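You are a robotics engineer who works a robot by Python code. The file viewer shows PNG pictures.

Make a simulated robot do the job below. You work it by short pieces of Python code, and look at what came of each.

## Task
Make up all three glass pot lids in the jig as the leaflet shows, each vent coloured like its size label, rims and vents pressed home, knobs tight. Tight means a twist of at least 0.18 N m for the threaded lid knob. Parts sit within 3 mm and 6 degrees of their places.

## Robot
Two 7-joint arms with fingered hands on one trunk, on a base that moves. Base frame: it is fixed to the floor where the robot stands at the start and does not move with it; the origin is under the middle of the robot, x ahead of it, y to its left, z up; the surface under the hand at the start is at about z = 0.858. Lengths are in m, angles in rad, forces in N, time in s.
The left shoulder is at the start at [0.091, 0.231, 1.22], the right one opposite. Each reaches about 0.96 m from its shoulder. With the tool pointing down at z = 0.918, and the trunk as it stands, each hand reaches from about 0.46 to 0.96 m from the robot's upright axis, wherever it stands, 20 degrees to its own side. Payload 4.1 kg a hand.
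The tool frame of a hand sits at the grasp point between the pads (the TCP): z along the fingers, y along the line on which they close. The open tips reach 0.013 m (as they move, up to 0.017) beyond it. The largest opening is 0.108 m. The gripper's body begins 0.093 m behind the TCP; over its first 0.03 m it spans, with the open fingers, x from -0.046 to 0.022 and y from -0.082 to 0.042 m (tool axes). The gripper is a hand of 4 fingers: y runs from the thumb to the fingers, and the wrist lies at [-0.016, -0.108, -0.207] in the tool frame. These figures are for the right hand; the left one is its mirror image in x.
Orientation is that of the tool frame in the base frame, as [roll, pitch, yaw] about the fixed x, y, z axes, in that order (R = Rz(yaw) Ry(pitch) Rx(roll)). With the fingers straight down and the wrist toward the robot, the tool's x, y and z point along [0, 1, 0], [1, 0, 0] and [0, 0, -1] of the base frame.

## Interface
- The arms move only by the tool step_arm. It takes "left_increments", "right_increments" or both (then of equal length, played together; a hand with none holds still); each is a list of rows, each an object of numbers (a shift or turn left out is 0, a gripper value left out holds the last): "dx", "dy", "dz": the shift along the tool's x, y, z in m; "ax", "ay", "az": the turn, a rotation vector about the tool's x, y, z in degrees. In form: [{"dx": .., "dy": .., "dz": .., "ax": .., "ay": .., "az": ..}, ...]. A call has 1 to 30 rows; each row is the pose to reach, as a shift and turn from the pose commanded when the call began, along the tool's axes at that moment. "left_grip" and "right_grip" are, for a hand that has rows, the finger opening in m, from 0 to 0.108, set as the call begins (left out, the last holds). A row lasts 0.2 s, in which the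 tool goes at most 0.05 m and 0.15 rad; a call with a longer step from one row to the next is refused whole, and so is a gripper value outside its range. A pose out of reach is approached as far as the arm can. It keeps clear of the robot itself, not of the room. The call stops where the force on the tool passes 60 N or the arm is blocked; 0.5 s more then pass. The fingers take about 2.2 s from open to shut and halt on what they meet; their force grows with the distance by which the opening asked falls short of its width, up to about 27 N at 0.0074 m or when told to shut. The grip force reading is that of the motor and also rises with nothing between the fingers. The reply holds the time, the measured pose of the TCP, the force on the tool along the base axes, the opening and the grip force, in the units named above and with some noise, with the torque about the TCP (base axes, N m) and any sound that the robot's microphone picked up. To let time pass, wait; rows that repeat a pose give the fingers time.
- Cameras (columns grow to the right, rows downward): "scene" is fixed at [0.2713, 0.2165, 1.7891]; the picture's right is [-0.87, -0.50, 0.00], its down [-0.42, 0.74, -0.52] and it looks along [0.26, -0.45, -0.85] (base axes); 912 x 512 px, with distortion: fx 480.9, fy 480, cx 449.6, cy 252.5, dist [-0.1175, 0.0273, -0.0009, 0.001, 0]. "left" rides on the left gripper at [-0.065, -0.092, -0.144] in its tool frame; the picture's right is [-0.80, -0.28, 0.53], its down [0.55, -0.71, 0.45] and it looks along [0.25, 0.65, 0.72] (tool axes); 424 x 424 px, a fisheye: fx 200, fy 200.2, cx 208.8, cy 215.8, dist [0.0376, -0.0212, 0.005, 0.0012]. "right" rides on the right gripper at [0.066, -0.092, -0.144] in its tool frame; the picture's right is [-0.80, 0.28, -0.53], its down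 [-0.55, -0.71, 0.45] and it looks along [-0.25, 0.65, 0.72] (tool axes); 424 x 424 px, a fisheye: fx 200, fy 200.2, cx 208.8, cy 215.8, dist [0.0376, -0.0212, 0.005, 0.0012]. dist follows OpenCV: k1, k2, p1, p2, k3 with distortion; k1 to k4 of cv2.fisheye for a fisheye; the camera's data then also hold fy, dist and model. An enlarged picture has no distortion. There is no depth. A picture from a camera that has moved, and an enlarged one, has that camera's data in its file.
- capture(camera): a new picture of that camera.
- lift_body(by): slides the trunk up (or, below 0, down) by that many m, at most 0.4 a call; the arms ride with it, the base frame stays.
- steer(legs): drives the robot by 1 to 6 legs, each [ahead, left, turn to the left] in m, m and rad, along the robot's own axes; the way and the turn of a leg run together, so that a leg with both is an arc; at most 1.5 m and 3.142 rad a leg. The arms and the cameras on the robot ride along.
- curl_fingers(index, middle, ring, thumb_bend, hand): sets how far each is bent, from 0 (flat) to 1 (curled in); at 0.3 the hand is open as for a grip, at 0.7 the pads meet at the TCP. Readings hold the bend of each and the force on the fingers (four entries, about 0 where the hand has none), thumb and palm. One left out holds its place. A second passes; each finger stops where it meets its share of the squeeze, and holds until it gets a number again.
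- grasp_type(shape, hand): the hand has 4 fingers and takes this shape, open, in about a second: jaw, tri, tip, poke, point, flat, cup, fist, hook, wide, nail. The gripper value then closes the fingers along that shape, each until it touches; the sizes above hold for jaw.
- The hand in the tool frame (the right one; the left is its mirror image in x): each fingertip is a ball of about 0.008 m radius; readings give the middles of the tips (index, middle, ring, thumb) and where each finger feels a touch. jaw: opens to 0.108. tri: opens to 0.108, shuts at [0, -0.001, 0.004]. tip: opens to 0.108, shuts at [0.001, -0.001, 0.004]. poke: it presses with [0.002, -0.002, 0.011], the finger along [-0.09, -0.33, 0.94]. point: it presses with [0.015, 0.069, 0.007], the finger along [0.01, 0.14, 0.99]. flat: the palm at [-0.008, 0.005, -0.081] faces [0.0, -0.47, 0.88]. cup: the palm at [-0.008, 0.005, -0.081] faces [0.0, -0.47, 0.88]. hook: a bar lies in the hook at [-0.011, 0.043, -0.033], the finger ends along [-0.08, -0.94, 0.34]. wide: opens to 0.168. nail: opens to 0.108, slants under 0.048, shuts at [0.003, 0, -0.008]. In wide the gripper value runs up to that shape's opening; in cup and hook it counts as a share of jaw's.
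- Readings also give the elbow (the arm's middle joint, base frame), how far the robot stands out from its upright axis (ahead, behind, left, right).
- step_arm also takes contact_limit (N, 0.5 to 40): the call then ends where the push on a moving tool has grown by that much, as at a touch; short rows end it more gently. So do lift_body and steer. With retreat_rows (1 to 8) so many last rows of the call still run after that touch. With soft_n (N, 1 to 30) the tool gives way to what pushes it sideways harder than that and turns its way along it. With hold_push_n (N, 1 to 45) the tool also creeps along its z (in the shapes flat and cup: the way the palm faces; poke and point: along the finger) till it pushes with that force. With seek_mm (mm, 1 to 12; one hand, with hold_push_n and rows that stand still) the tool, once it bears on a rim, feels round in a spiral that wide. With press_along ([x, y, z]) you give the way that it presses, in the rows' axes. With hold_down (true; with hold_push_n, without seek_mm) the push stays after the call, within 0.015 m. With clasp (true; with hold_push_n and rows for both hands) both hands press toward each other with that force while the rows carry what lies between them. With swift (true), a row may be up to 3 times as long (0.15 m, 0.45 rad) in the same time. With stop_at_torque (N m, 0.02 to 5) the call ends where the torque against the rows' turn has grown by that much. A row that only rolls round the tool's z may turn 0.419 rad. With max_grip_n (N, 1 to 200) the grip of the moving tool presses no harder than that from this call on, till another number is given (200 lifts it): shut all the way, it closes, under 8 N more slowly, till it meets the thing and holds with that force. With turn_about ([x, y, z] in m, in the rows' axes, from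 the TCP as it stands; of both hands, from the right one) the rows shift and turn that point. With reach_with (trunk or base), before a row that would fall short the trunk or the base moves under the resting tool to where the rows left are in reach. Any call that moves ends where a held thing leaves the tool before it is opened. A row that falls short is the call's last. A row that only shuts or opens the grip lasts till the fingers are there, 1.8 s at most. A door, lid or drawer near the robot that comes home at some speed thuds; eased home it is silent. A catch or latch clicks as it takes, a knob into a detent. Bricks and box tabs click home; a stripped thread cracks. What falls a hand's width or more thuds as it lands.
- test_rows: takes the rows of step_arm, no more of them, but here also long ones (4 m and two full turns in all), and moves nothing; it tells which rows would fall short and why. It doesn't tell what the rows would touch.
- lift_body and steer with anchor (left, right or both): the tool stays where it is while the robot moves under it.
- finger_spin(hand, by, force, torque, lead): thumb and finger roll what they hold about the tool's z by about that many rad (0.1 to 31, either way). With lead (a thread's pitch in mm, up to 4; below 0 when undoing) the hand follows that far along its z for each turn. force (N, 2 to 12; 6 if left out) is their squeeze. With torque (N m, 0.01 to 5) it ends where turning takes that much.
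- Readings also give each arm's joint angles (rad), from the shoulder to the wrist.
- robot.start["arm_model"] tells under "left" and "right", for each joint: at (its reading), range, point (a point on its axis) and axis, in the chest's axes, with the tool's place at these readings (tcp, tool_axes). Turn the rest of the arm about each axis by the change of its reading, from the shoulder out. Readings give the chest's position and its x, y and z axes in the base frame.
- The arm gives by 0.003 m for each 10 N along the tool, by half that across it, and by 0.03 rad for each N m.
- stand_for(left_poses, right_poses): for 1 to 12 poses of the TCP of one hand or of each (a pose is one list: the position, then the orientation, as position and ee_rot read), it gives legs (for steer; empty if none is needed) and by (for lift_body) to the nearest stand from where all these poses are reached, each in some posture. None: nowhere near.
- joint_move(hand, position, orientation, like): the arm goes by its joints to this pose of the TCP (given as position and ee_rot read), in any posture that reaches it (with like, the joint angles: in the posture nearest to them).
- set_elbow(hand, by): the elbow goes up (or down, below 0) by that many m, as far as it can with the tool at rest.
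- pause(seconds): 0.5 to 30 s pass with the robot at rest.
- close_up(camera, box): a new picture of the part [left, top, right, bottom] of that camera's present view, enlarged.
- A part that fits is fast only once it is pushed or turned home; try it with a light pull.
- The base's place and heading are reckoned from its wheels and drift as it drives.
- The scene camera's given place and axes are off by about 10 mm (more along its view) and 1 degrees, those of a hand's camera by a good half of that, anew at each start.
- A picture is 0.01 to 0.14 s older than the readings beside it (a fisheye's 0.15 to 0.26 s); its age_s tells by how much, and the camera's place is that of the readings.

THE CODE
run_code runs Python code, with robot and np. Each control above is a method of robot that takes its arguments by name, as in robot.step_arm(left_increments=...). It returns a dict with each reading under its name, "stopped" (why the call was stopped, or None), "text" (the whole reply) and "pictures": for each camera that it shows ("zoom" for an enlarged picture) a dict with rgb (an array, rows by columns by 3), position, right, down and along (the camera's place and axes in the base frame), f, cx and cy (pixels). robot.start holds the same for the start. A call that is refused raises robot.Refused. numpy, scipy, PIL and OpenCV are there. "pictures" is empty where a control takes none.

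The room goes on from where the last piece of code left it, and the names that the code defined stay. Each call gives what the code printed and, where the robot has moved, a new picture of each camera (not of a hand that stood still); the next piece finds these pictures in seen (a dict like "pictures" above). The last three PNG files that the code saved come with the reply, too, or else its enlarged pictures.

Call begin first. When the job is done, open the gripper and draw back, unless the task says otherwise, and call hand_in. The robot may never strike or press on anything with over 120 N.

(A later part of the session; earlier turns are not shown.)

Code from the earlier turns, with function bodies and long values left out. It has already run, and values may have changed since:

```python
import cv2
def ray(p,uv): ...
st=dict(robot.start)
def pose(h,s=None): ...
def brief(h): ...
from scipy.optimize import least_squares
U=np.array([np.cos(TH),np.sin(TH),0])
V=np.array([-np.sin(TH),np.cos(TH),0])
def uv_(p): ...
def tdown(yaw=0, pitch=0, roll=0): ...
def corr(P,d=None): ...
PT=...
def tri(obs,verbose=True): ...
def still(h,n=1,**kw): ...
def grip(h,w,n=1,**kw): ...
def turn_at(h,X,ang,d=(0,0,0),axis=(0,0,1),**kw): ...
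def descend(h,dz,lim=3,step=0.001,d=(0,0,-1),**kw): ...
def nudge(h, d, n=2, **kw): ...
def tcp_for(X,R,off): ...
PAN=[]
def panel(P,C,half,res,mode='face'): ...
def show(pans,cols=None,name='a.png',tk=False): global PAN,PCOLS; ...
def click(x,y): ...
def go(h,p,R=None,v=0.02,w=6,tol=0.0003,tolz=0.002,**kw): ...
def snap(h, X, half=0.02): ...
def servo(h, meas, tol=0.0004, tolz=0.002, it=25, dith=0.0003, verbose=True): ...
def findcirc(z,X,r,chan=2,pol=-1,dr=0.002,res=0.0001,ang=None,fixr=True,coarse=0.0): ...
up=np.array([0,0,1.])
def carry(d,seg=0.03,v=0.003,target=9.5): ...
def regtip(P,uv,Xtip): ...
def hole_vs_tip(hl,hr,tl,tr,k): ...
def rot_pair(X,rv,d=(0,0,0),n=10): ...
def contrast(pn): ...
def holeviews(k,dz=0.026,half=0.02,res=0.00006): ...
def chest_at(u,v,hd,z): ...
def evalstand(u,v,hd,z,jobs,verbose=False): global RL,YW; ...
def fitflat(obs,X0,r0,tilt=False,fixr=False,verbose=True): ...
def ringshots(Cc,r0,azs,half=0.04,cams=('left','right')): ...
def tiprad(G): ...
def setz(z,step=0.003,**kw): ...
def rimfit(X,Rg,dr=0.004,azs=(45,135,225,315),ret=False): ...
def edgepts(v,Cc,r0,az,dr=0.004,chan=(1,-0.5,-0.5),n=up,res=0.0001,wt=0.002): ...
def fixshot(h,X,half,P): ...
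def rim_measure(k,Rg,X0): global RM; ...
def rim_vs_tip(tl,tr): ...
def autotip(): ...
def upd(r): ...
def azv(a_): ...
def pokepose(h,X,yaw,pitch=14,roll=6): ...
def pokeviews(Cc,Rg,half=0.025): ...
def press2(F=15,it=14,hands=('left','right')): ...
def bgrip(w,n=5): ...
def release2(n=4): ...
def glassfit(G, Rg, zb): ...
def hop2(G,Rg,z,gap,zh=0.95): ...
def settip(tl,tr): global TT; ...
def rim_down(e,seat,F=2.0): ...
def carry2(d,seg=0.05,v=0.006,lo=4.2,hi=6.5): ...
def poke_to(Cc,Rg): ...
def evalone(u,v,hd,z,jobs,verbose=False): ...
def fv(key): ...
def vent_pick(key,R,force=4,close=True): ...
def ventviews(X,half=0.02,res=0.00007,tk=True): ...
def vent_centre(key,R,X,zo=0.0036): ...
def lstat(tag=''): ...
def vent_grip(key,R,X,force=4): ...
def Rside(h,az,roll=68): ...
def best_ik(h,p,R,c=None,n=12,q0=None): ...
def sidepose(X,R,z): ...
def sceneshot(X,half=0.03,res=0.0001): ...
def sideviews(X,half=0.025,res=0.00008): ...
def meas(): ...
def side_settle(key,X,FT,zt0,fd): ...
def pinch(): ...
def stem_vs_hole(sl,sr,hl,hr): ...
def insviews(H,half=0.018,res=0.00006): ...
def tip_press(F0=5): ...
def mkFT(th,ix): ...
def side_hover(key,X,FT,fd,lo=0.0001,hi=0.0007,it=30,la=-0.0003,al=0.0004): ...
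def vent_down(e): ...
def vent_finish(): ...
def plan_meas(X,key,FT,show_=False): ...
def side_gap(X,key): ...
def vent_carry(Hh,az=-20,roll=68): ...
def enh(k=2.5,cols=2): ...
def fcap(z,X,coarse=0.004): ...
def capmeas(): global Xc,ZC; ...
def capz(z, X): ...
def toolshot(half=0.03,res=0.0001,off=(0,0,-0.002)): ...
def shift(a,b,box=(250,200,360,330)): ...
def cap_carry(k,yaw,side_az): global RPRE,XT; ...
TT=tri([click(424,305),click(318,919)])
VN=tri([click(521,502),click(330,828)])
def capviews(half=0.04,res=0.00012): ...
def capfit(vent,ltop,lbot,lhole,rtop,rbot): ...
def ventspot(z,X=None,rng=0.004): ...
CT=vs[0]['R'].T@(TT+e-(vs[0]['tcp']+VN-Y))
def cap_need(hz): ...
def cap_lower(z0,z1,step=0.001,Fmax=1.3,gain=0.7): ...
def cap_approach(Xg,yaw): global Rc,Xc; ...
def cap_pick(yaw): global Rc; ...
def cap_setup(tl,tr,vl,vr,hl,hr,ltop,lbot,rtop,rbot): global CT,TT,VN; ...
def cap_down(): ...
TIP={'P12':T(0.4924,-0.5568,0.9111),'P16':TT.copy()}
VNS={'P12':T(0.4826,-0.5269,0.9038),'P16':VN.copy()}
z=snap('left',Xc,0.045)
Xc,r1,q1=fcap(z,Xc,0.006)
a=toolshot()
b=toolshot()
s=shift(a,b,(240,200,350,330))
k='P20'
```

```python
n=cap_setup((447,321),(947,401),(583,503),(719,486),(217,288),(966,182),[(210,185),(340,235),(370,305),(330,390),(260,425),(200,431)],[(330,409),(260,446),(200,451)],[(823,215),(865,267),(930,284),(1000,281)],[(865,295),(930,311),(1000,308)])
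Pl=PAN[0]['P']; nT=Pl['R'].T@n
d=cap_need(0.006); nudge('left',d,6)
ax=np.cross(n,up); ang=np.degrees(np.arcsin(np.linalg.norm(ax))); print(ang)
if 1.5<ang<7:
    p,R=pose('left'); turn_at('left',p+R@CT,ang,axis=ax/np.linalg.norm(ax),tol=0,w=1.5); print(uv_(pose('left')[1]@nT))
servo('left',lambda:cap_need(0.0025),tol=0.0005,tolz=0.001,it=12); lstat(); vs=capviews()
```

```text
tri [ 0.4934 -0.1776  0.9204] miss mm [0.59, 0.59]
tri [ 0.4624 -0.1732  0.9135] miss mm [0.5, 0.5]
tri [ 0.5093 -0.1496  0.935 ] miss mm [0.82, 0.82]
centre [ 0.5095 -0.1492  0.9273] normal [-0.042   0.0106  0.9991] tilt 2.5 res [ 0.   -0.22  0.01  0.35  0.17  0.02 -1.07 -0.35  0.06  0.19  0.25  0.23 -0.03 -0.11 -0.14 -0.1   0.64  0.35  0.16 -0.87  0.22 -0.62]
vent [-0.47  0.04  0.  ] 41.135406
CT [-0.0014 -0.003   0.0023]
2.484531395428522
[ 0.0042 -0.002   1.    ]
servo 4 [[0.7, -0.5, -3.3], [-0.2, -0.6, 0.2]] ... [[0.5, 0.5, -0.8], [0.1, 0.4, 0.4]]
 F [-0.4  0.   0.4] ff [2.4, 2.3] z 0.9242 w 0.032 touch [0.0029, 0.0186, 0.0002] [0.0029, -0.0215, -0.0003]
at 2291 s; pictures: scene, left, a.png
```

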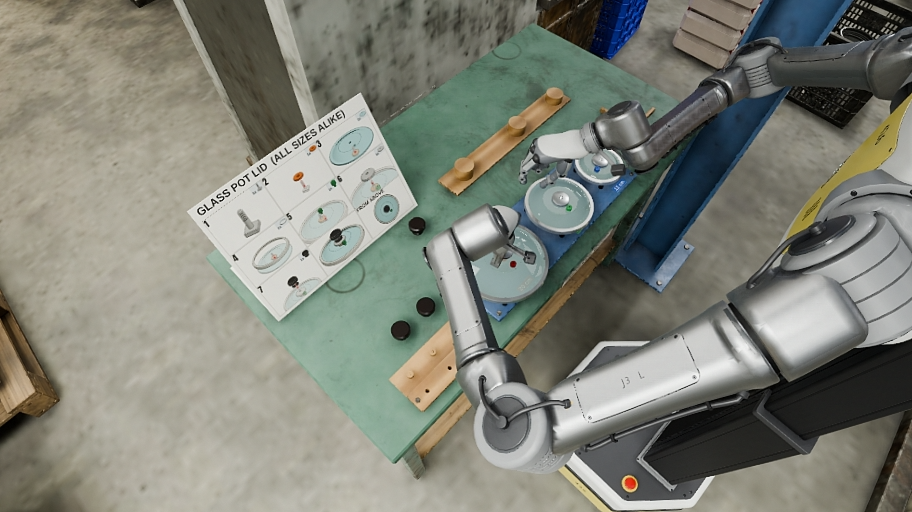

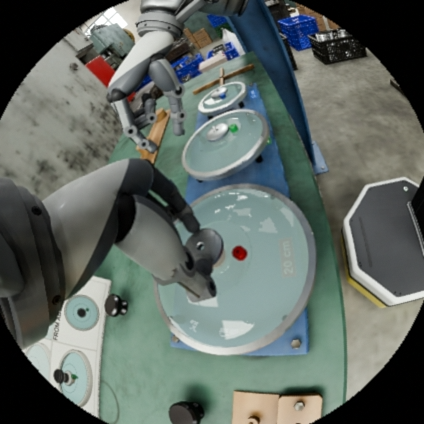

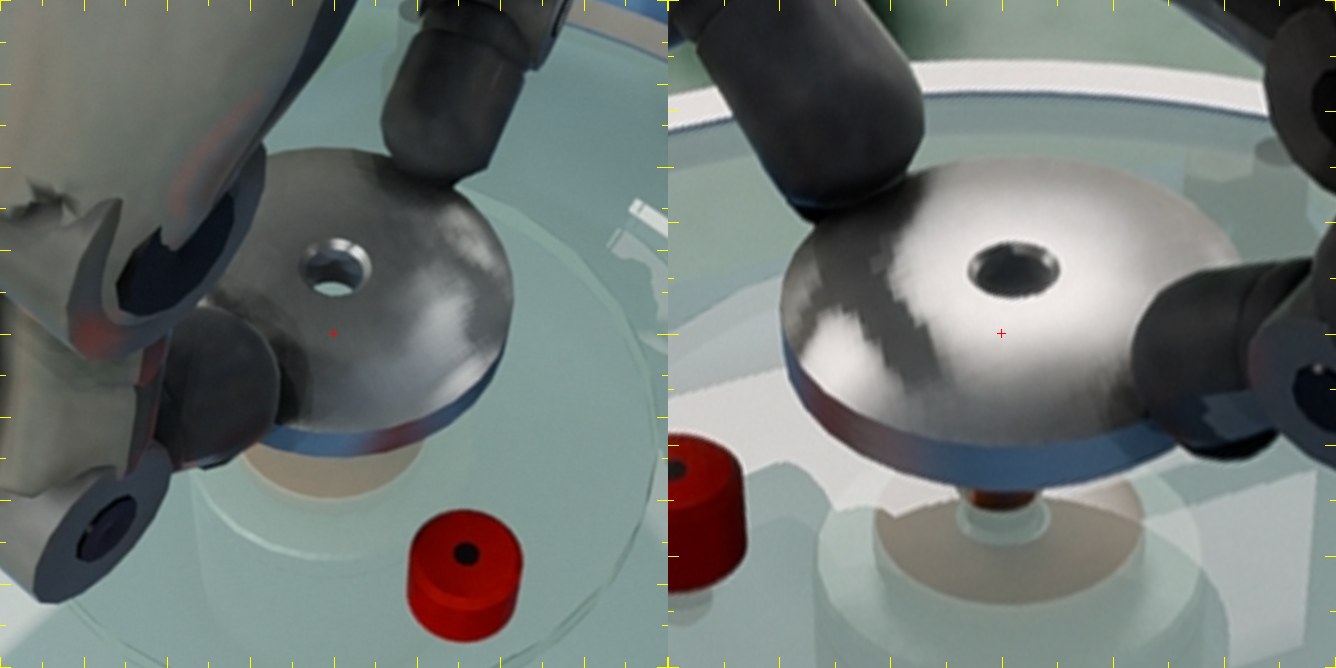

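```python
TIP['P20']=TT.copy(); VNS['P20']=VN.copy()
CT=CT+pose('left')[1].T@(0.0009*azv(-28))
servo('left',lambda:cap_need(0.002),tol=0.0004,tolz=0.001,it=12); lstat(); vs=capviews()
```

```text
servo 10 [[-0.7, 0.7, -0.1], [0.2, -0.8, -0.9]] ... [[-0.6, -0.1, -0.8], [-0.2, -0.3, -0.2]]
 F [-0.1 -0.2  0.1] ff [2.5, 2.3] z 0.9244 w 0.032 touch [0.0024, 0.0192, -0.0005] [0.0034, -0.0213, -0.0008]
at 2303 s; pictures: scene, a.png
```

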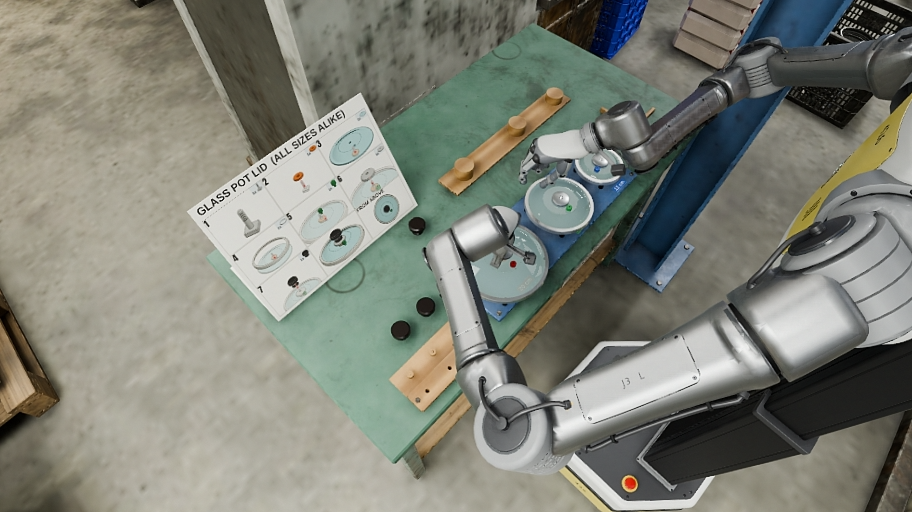

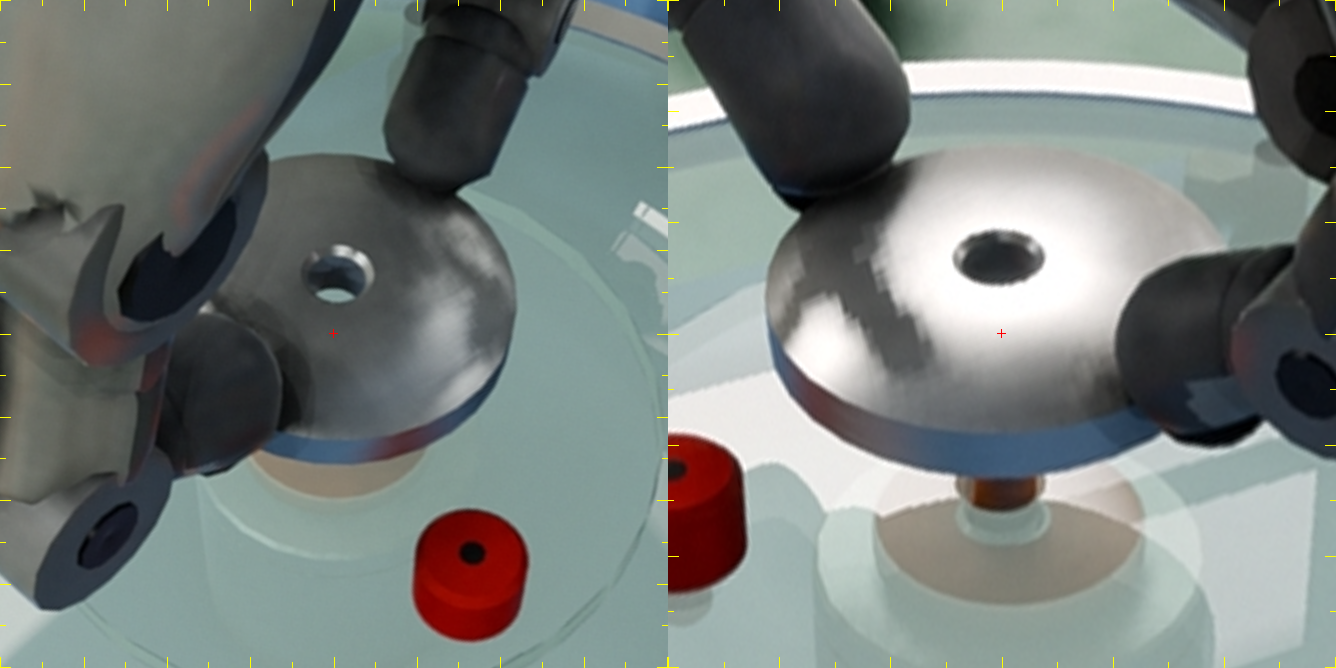

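```python
CT=CT-pose('left')[1].T@(0.0003*azv(-28))
print(cap_down())
```

```text
[h2.2 e0.1 -0.4 F-0.1 -0.5 -0.7 ff2.4] [h2.2 e0.1 -0.4 F-0.0 0.2 -0.1 ff2.4] [h0.5 e-0.0 -0.7 F0.3 -0.2 -0.3 ff2.3] [h-0.2 e0.5 -0.3 F-0.5 -0.2 -0.1 ff2.4] [h-2.4 e-0.9 0.6 F-0.2 0.5 0.1 ff2.2] [h-2.1 e-0.0 -0.8 F0.3 0.0 -0.6 ff2.4] [h-4.0 e0.0 0.1 F-0.4 -0.2 -0.2 ff2.4] [h-4.8 e-0.2 -0.2 F0.2 -0.2 -0.0 ff2.4] [h-6.6 e0.1 0.6 F0.3 0.2 0.1 ff2.3] done
[h-6.6 e0.1 0.7 F0.1 0.1 -0.2 ff2.4] [h-7.3 e0.2 -0.1 F-0.2 0.2 -0.2 ff2.4] [h-8.9 e0.5 -0.5 F0.5 0.0 -0.4 ff2.5] [h-9.4 e0.5 -0.5 F-0.0 -0.1 -0.1 ff2.5] [h-11.8 e-0.5 1.0 F-0.5 0.4 -0.1 ff2.1] [h-12.6 e-0.1 0.2 F-0.4 -0.1 -0.4 ff2.3] [h-13.3 e0.5 0.4 F0.2 -0.0 0.3 ff2.4] [h-15.9 e-0.3 0.4 F-0.3 0.1 0.1 ff2.7] done
 F [-0.1 -0.3 -0.5] ff [2.7, 2.6] z 0.9072 w 0.0321 touch [0.0022, 0.0185, 0.0009] [0.0042, -0.0214, -0.0009]
left p [ 0.4438 -0.2835  0.9071] rot [-179.4    2.1    9.2] F [-0.5, 0.0, -1.0] T [0.02, -0.02, 0.03] w 0.0464 gf 0.1 ff [0.0, 0.0, 0.0, 0.0, 0.0, 0.0] | stop: None
True
at 2325 s; pictures: scene, left, a.png
```

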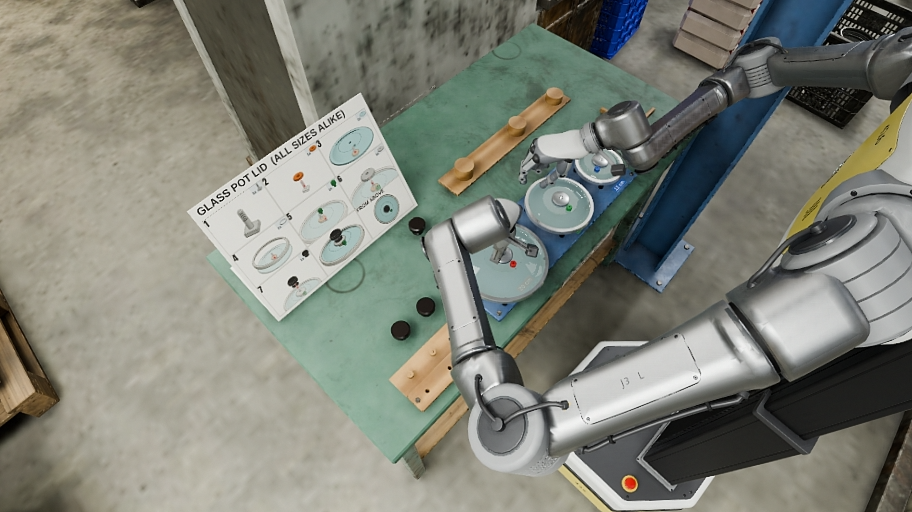

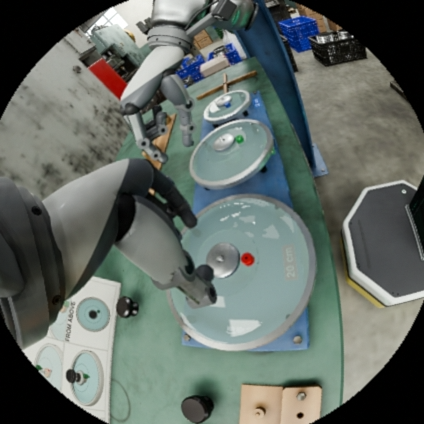

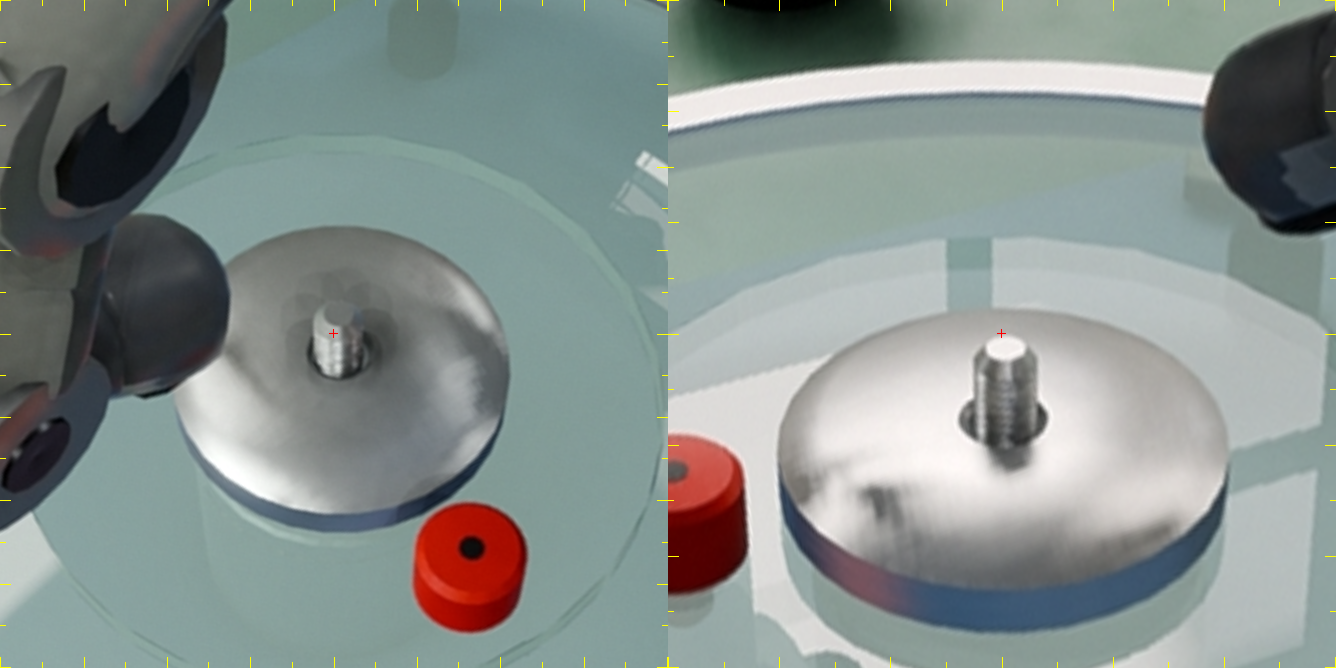

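```python
go('left',np.r_[pose('left')[0][:2],0.965],tol=0)
upd(robot.grasp_type(shape='tri',hand='left')); still('left',2,grip=0.058,max_grip_n=8)
OFFK=np.array([0.001,0.0,-0.001])
def fknob(z,X,coarse=0.004):
    w=X-z['position']; a=np.degrees(np.arctan2(-(w@U),-(w@V)))
    return findcirc(z,X,0.020,[-0.5,1,0],1,dr=0.0015,res=0.0001,fixr=True,coarse=coarse,ang=(a-75,a+100))
def knob_approach(Xg,yaw):
    global Xk,Rk
    Rk=tdown(yaw,0.5); Xk=np.r_[Xg[:2],0.878]
    go('left',np.r_[tcp_for(Xk,Rk,OFFK)[:2],0.965],Rk,tol=0,v=0.03,w=5)
    go('left',np.r_[tcp_for(Xk,Rk,OFFK)[:2],0.915],Rk,tol=0,v=0.015,contact_limit=4)
    z=snap('left',Xk,0.045); Xk,r1,q1=fknob(z,Xk,0.008); print(uv_(Xk),r1,q1,st['left_joint angles'],st['left_fingertips'])
    pn=panel(z,Xk,0.035,0.00011,'top'); cv2.circle(pn['im'],(pn['n']//2,pn['n']//2),int(r1/0.00011),(255,0,0),1); show([pn,panel(z,Xk-0.01*up,0.035,0.00011)],2,tk=True)
knob_approach(PT['knobB'],-45)
```

```text
[0.5395 0.0133 0.878 ] 0.02 0.5 [0.197, 1.018, -0.468, 1.36, -1.541, 0.764, 2.227] [[-0.0087, 0.0376, 0.0055], [0.0102, 0.0365, 0.0042], [0.0279, -0.0079, -0.0596], [0.0038, -0.037, 0.0027]]
at 2334 s; pictures: scene, left, a.png
```

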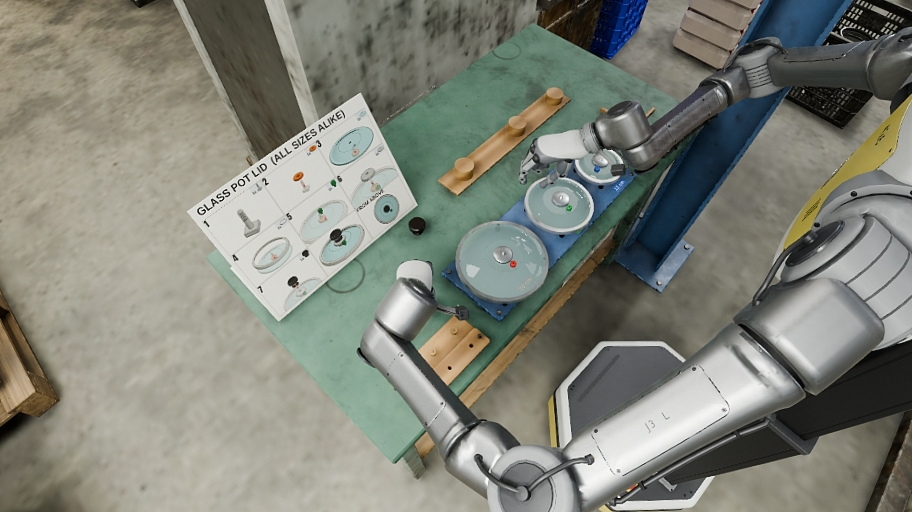

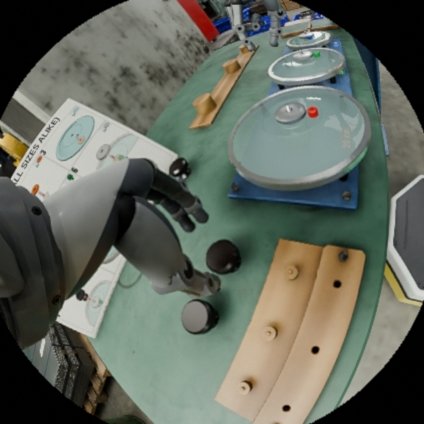

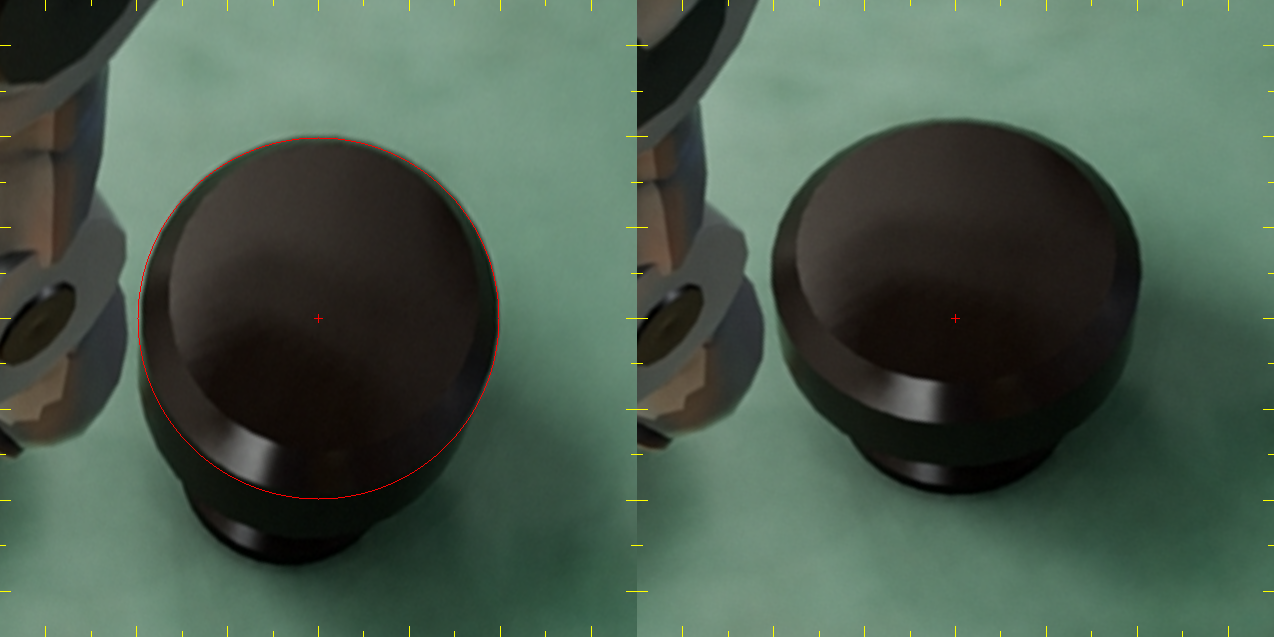

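```python
def knobmeas():
    global Xk
    z=snap('left',Xk,0.035); Xk,r1,q1=fknob(z,Xk,0.002); return tcp_for(Xk,z['R'],OFFK)-z['tcp']
def knob_pick():
    go('left',tcp_for(Xk,Rk,OFFK),Rk,tol=0,v=0.008,contact_limit=3)
    servo('left',knobmeas,tol=0.0007,tolz=0.0007,it=10)
    X=Xk-0.01*up; a=panel(snap('left',X,0.045),X,0.04,0.00013)
    grip('left',0.0,3,max_grip_n=8); upd(robot.pause(seconds=0.6)); brief('left'); print(st['left_fingertips'],st['left_touch'])
    b=panel(snap('left',X,0.045),X,0.04,0.00013)
    nudge('left',[0,0,0.006],3); lstat(); print(st['left_fingertips'],st['left_touch']); X=X+0.006*up
    c=panel(snap('left',X,0.045),X,0.04,0.00013); show([a,b,c],3,tk=True)
knob_pick()
```

```text
servo 2 [[1.5, 0.1, 0.4], [-0.2, -0.1, -0.4]] ... [[1.5, 0.1, 0.4], [-0.2, -0.1, -0.4]]
left p [ 0.5294 -0.1074  0.8776] rot [179.7  -0.1  32.4] F [0.6, -0.8, 0.4] T [0.01, 0.0, 0.01] w 0.0314 gf 8.2 ff [4.4, 3.5, 0.1, 0.0, 7.6, 0.0] | stop: None
left p [ 0.5295 -0.1073  0.8774] rot [179.7  -0.1  32.4] F [-0.9, -0.3, -0.2] T [0.04, 0.02, -0.02] w 0.0325 gf 7.9 ff [4.4, 3.3, 0.1, 0.0, 7.6, 0.2] | stop: None
[[-0.0098, 0.0208, 0.0056], [0.0099, 0.0218, 0.0039], [0.027, -0.0059, -0.0695], [0.0018, -0.0271, 0.0025]] [[-0.0058, 0.0167, 0.0034], [0.0067, 0.0176, 0.0047], None, [0.0011, -0.0213, 0.0038]]
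 F [-0.1  0.1  0.3] ff [4.7, 8.2] z 0.8817 w 0.0299 touch [-0.0054, 0.017, 0.0049] [0.0007, -0.0209, 0.0036]
[[-0.0098, 0.0208, 0.0056], [0.0096, 0.0228, 0.0051], [0.0268, -0.0036, -0.0709], [0.0018, -0.0271, 0.0025]] [[-0.0054, 0.017, 0.0049], [0.0072, 0.0171, 0.0043], None, [0.0007, -0.0209, 0.0036]]
at 2343 s; pictures: scene, left, a.png
```

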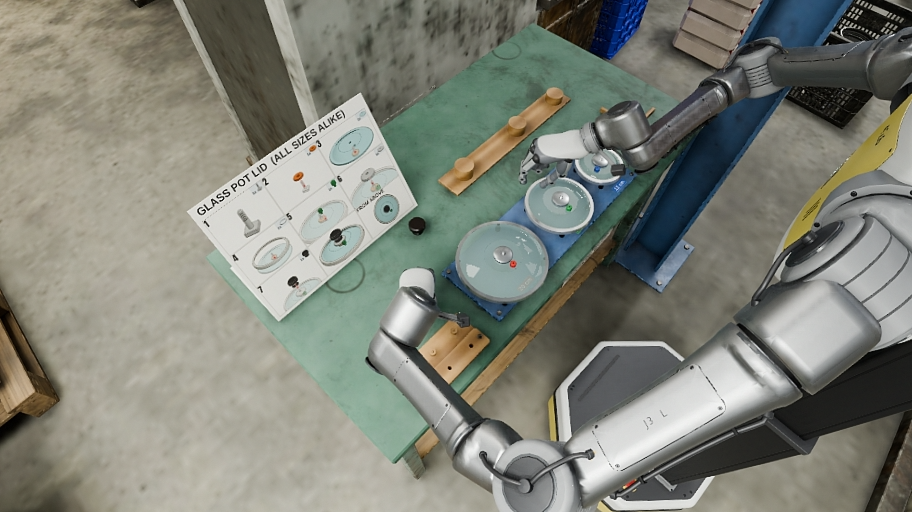

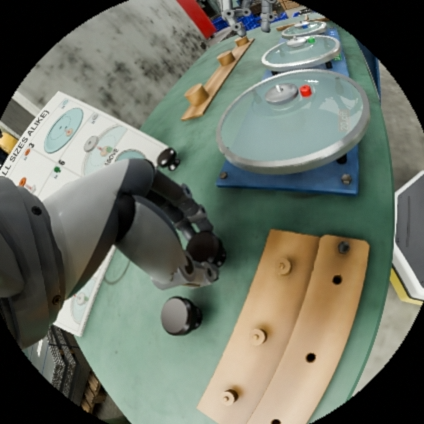

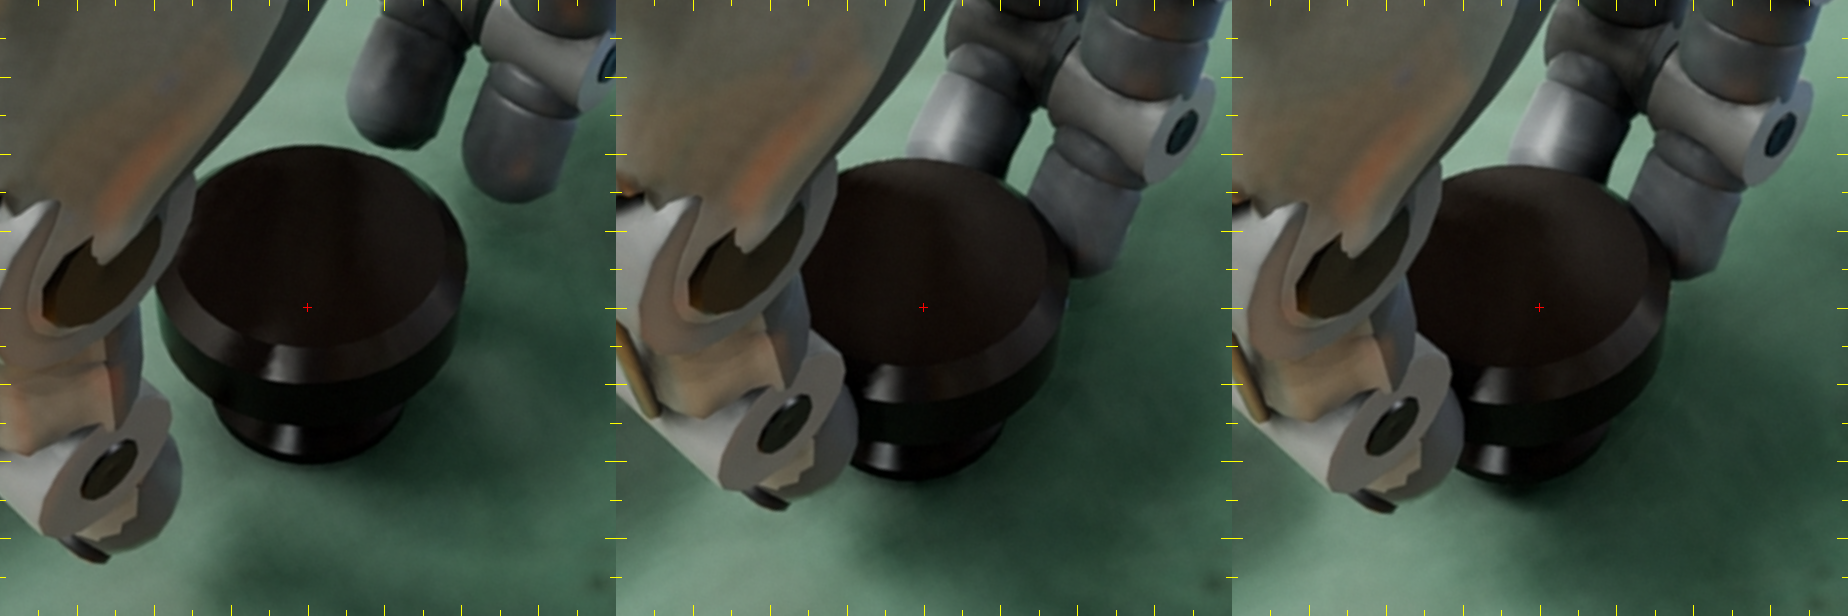

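```python
def knob_carry(k,yaw,side_az):
    XT=TIP[k]
    go('left',np.r_[pose('left')[0][:2],0.968],tol=0,v=0.012)
    R=tdown(yaw,0.5); X=XT+0.028*azv(side_az)
    go('left',np.r_[X[:2],0.968],R,tol=0,v=0.018,w=3.5); print(st['left_joint angles'])
    go('left',np.r_[X[:2],XT[2]+0.033],R,tol=0,v=0.006); lstat()
    C=0.5*(X+XT)+0.010*up
    vs=[snap(h,C,0.055) for h in ('left','right')]
    show([panel(vs[0],C-0.008*up,0.05,0.00012),panel(vs[1],C,0.05,0.00012)],2,tk=True)
    for p in PAN: p['im']=(255*(p['im']/255.)**0.6).astype(np.uint8)
    show(PAN,2,tk=True)
k='P20'; knob_carry(k,-55,70); print(st["left joints allow a turn about the tool's z of"])
```

```text
[0.328, 0.981, -0.595, 1.74, -1.866, 0.859, 2.676]
 F [ 0.1 -0.3  0.1] ff [4.2, 7.7] z 0.9538 w 0.0312 touch [-0.0058, 0.0169, 0.0047] [0.0014, -0.0209, 0.0031]
[6.283, -0.698]
at 2351 s; pictures: scene, left, a.png
```

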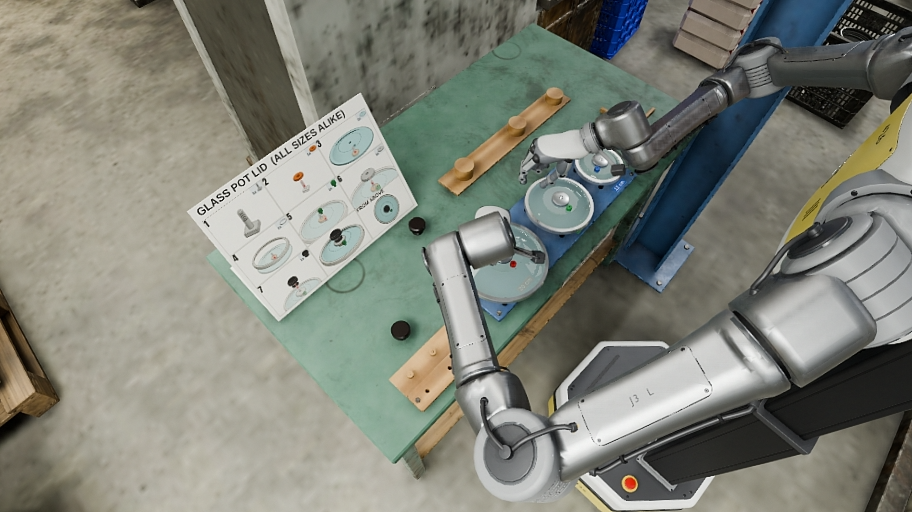

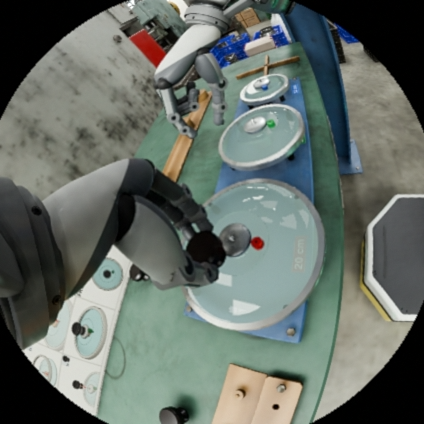

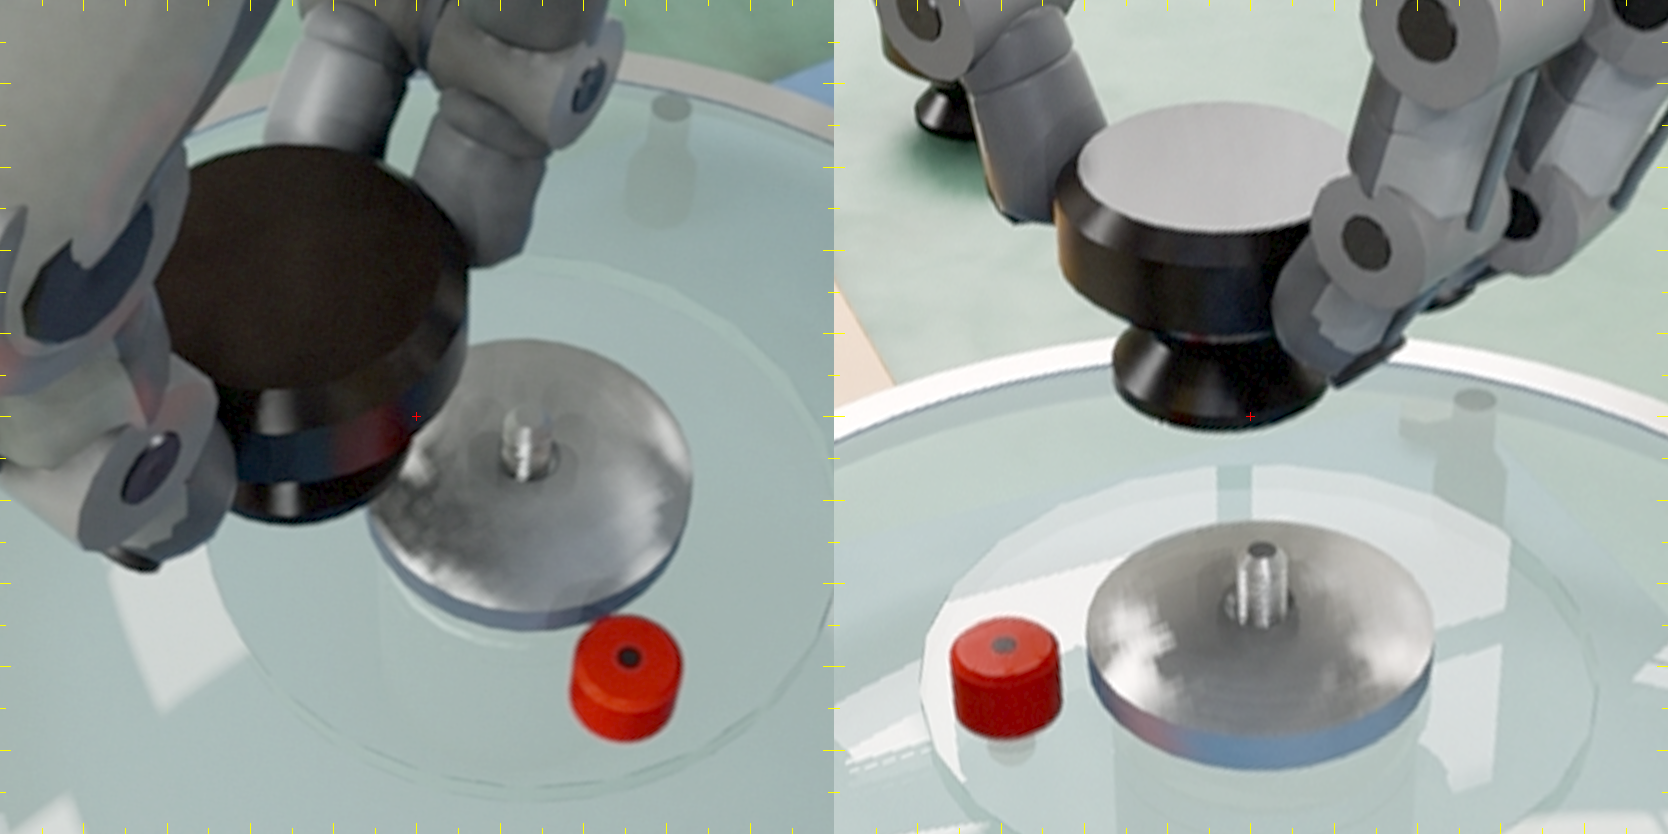

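```python
def fitknob(groups,X0,dims=None):
    # groups: top flat edge, edge under the chamfer, lower edge of the head, foot
    L=[(corr(o[0])['position'],ray(corr(o[0]),o[1])[0],g) for g,pts in enumerate(groups) for o in [click(*p) for p in pts]]
    d0=np.array([0.0165,0.030,0.0197,0.027,0.0175,0.0135])
    def f(x):
        n=np.array([x[3],x[4],1.]); n/=np.linalg.norm(n); d=x[5:] if dims is None else dims
        rh=[(d[0],d[1]),(d[2],d[3]),(d[2],d[4]),(d[5],0)]; out=[]
        for c,dd,g in L:
            Xc_=x[:3]+rh[g][1]*n; Y=c+dd*((Xc_-c)@n)/(dd@n); out.append((np.linalg.norm(Y-Xc_)-rh[g][0])*1000)
        return np.array(out)
    x0=np.r_[X0,0,0,d0] if dims is None else np.r_[X0,0,0]
    s=least_squares(f,x0,x_scale=([1e-3]*3+[1e-2]*2+[1e-3]*6)[:len(x0)],loss='soft_l1',f_scale=0.3); n=np.array([s.x[3],s.x[4],1.]); n/=np.linalg.norm(n)
    print('foot',uv_(s.x[:3]),'n',uv_(n),'tilt',np.degrees(np.arccos(n[2])).round(1),'dims',(s.x[5:]*1000).round(1),'rms',np.sqrt((s.fun**2).mean()).round(2),'max',np.abs(s.fun).max().round(2)); return s.x[:3],n,s.x[5:]
def knob_setup(tl,tr,vl,vr,groups,dims=None):
    global TT,VN,CT,NT
    TT=tri([click(*tl),click(*tr)]); VN=tri([click(*vl),click(*vr)]); Pl=click(*tl)[0]
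    X,n,d=fitknob(groups,Pl['tcp']-0.027*up,dims)
    Y,q=ventspot(Pl); print('vent',(uv_(Y-VN)*1000).round(2),q)
    CT=Pl['R'].T@(X-(Pl['tcp']+VN-Y)); NT=Pl['R'].T@n; print('CT',CT,NT); return d
KD=knob_setup((528,417),(1262,550),(629,657),(1003,645),
 [[(290,146),(437,268),(300,390),(380,362),(420,318),(235,380),(1078,170),(1225,102),(1150,112),(1300,115),(1230,232),(1150,222),(1100,199),(1290,227)],
  [(300,435),(370,414),(440,352),(468,275),(1056,195),(1100,242),(1160,262),(1230,268)],
  [(300,482),(370,463),(430,412),(1100,307),(1160,333),(1230,343)],
  [(290,523),(340,516),(378,494),(240,515),(1150,415),(1220,431),(1290,414),(1120,392)]])
```

```text
tri [ 0.4936 -0.1772  0.9202] miss mm [0.35, 0.35]
tri [ 0.4625 -0.1732  0.9134] miss mm [0.28, 0.28]
foot [ 0.5003 -0.1491  0.9276] n [ 0.0203 -0.0078  0.9998] tilt 1.2 dims [16.9 28.9 20.  26.1 16.7 13.6] rms 0.51 max 1.28
vent [-0.31  0.05  0.  ] 40.68973
CT [ 0.0013 -0.003   0.0262] [ 0.0122  0.0276 -0.9995]
at 2351 s; pictures: none, as the robot has not moved
```

```python
def knob_hover():
    d=cap_need(0.006); nudge('left',d,6)
    n=pose('left')[1]@NT; ax=np.cross(n,up); ang=np.degrees(np.arcsin(np.linalg.norm(ax))); print(ang)
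    if 0.8<ang<6:
        p,R=pose('left'); turn_at('left',p+R@CT,ang*0.85,axis=ax/np.linalg.norm(ax),tol=0,w=1.5); print(uv_(pose('left')[1]@NT))
    servo('left',lambda:cap_need(0.0025),tol=0.0005,tolz=0.001,it=12); lstat(); return knobviews()
def knobviews(half=0.036,res=0.0001,g=0.6):
    C=TT+0.008*up; vs=[snap(h,C,half*1.15) for h in ('left','right')]
    ps=[panel(vs[0],C-0.006*up,half,res),panel(vs[1],C,half,res)]
    for p in ps: p['im']=(255*(p['im']/255.)**g).astype(np.uint8)
    show(ps,2,tk=True); return vs
vs=knob_hover()
```

```text
1.2484734762190675
[-0.0008 -0.0054  1.    ]
servo 2 [[-1.5, 0.2, -3.1], [0.4, -0.1, 0.0]] ... [[-1.5, 0.2, -3.1], [0.4, -0.1, 0.0]]
 F [-0.   0.   0.6] ff [5.3, 8.2] z 0.9487 w 0.0313 touch [-0.0063, 0.0164, 0.0047] [0.0009, -0.0212, 0.0025]
at 2358 s; pictures: scene, left, a.png
```

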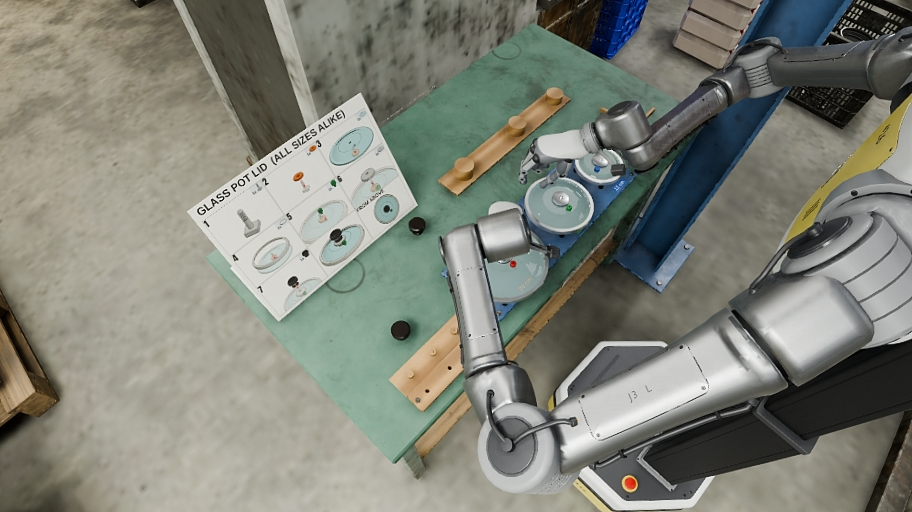

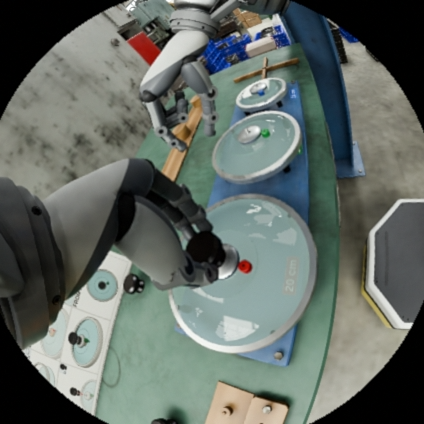

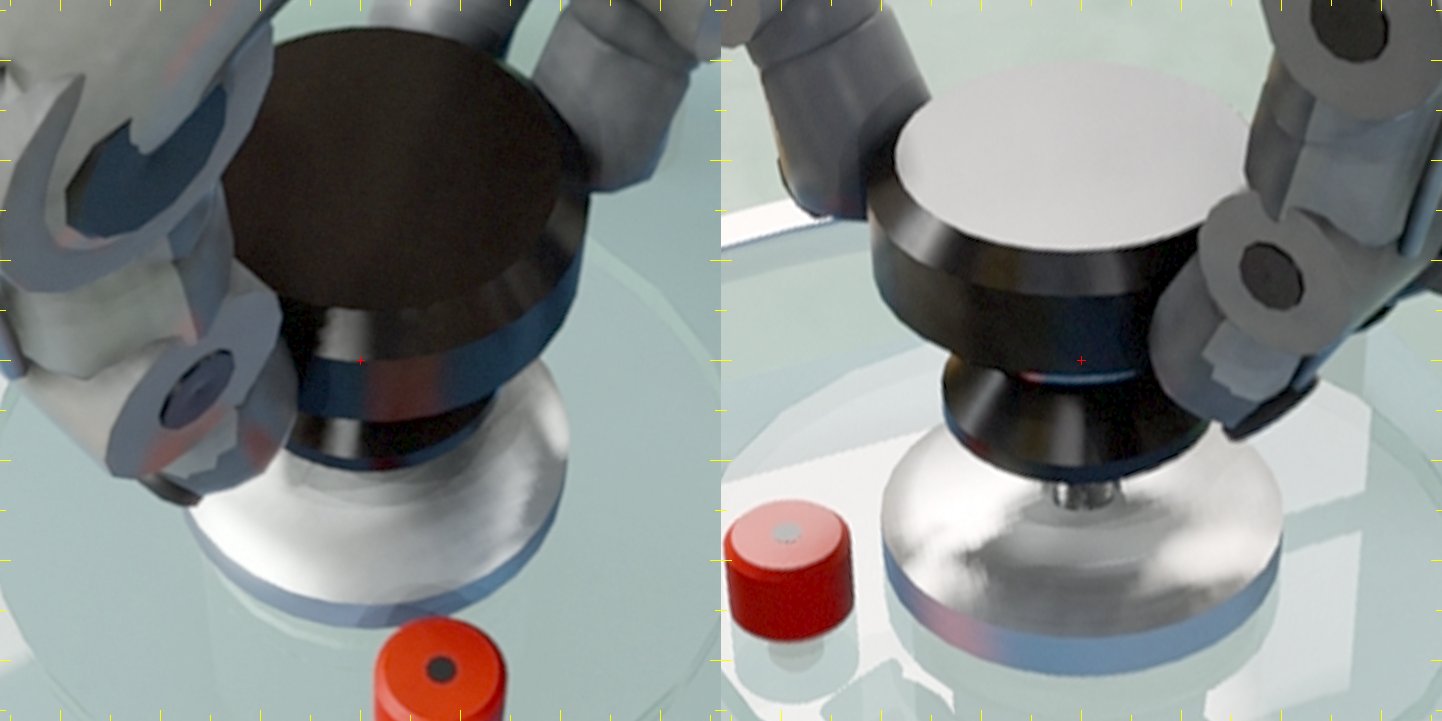

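```python
cap_lower(0.002,-0.008,step=0.0008,Fmax=1.3); lstat(); print(-cap_need(0)*1000); vs=knobviews()
```

```text
[h2.5 e0.4 -0.1 F0.3 -0.2 -0.5 ff4.4] [h1.6 e0.2 -0.4 F0.1 -0.1 -0.1 ff4.4] [h1.6 e0.2 -0.4 F-0.2 0.1 -0.3 ff4.2] [h-0.2 e-0.1 -0.1 F-0.0 0.4 -0.5 ff4.2] [h-1.2 e0.3 0.1 F-0.0 0.2 -0.3 ff4.2] [h-1.3 e-0.2 -0.1 F-0.3 0.4 -0.4 ff4.3] [h-3.2 e-0.1 0.5 F-0.2 0.1 0.1 ff4.4] [h-3.2 e-0.2 0.5 F0.1 0.3 -0.3 ff4.5] [h-3.6 e0.5 -0.5 F0.0 0.1 -0.4 ff4.6] [h-4.4 e-0.7 -0.0 F-0.5 0.4 0.3 ff4.7] [h-4.8 e-0.5 0.3 F0.4 0.9 2.0 ff4.6] force
 F [-0.  -1.  -2.6] ff [4.2, 7.8] z 0.9412 w 0.0312 touch [-0.0062, 0.0175, 0.0057] [0.0012, -0.0211, 0.0034]
[ 0.3305 -0.3716 -4.7846]
at 2372 s; pictures: scene, left, a.png
```

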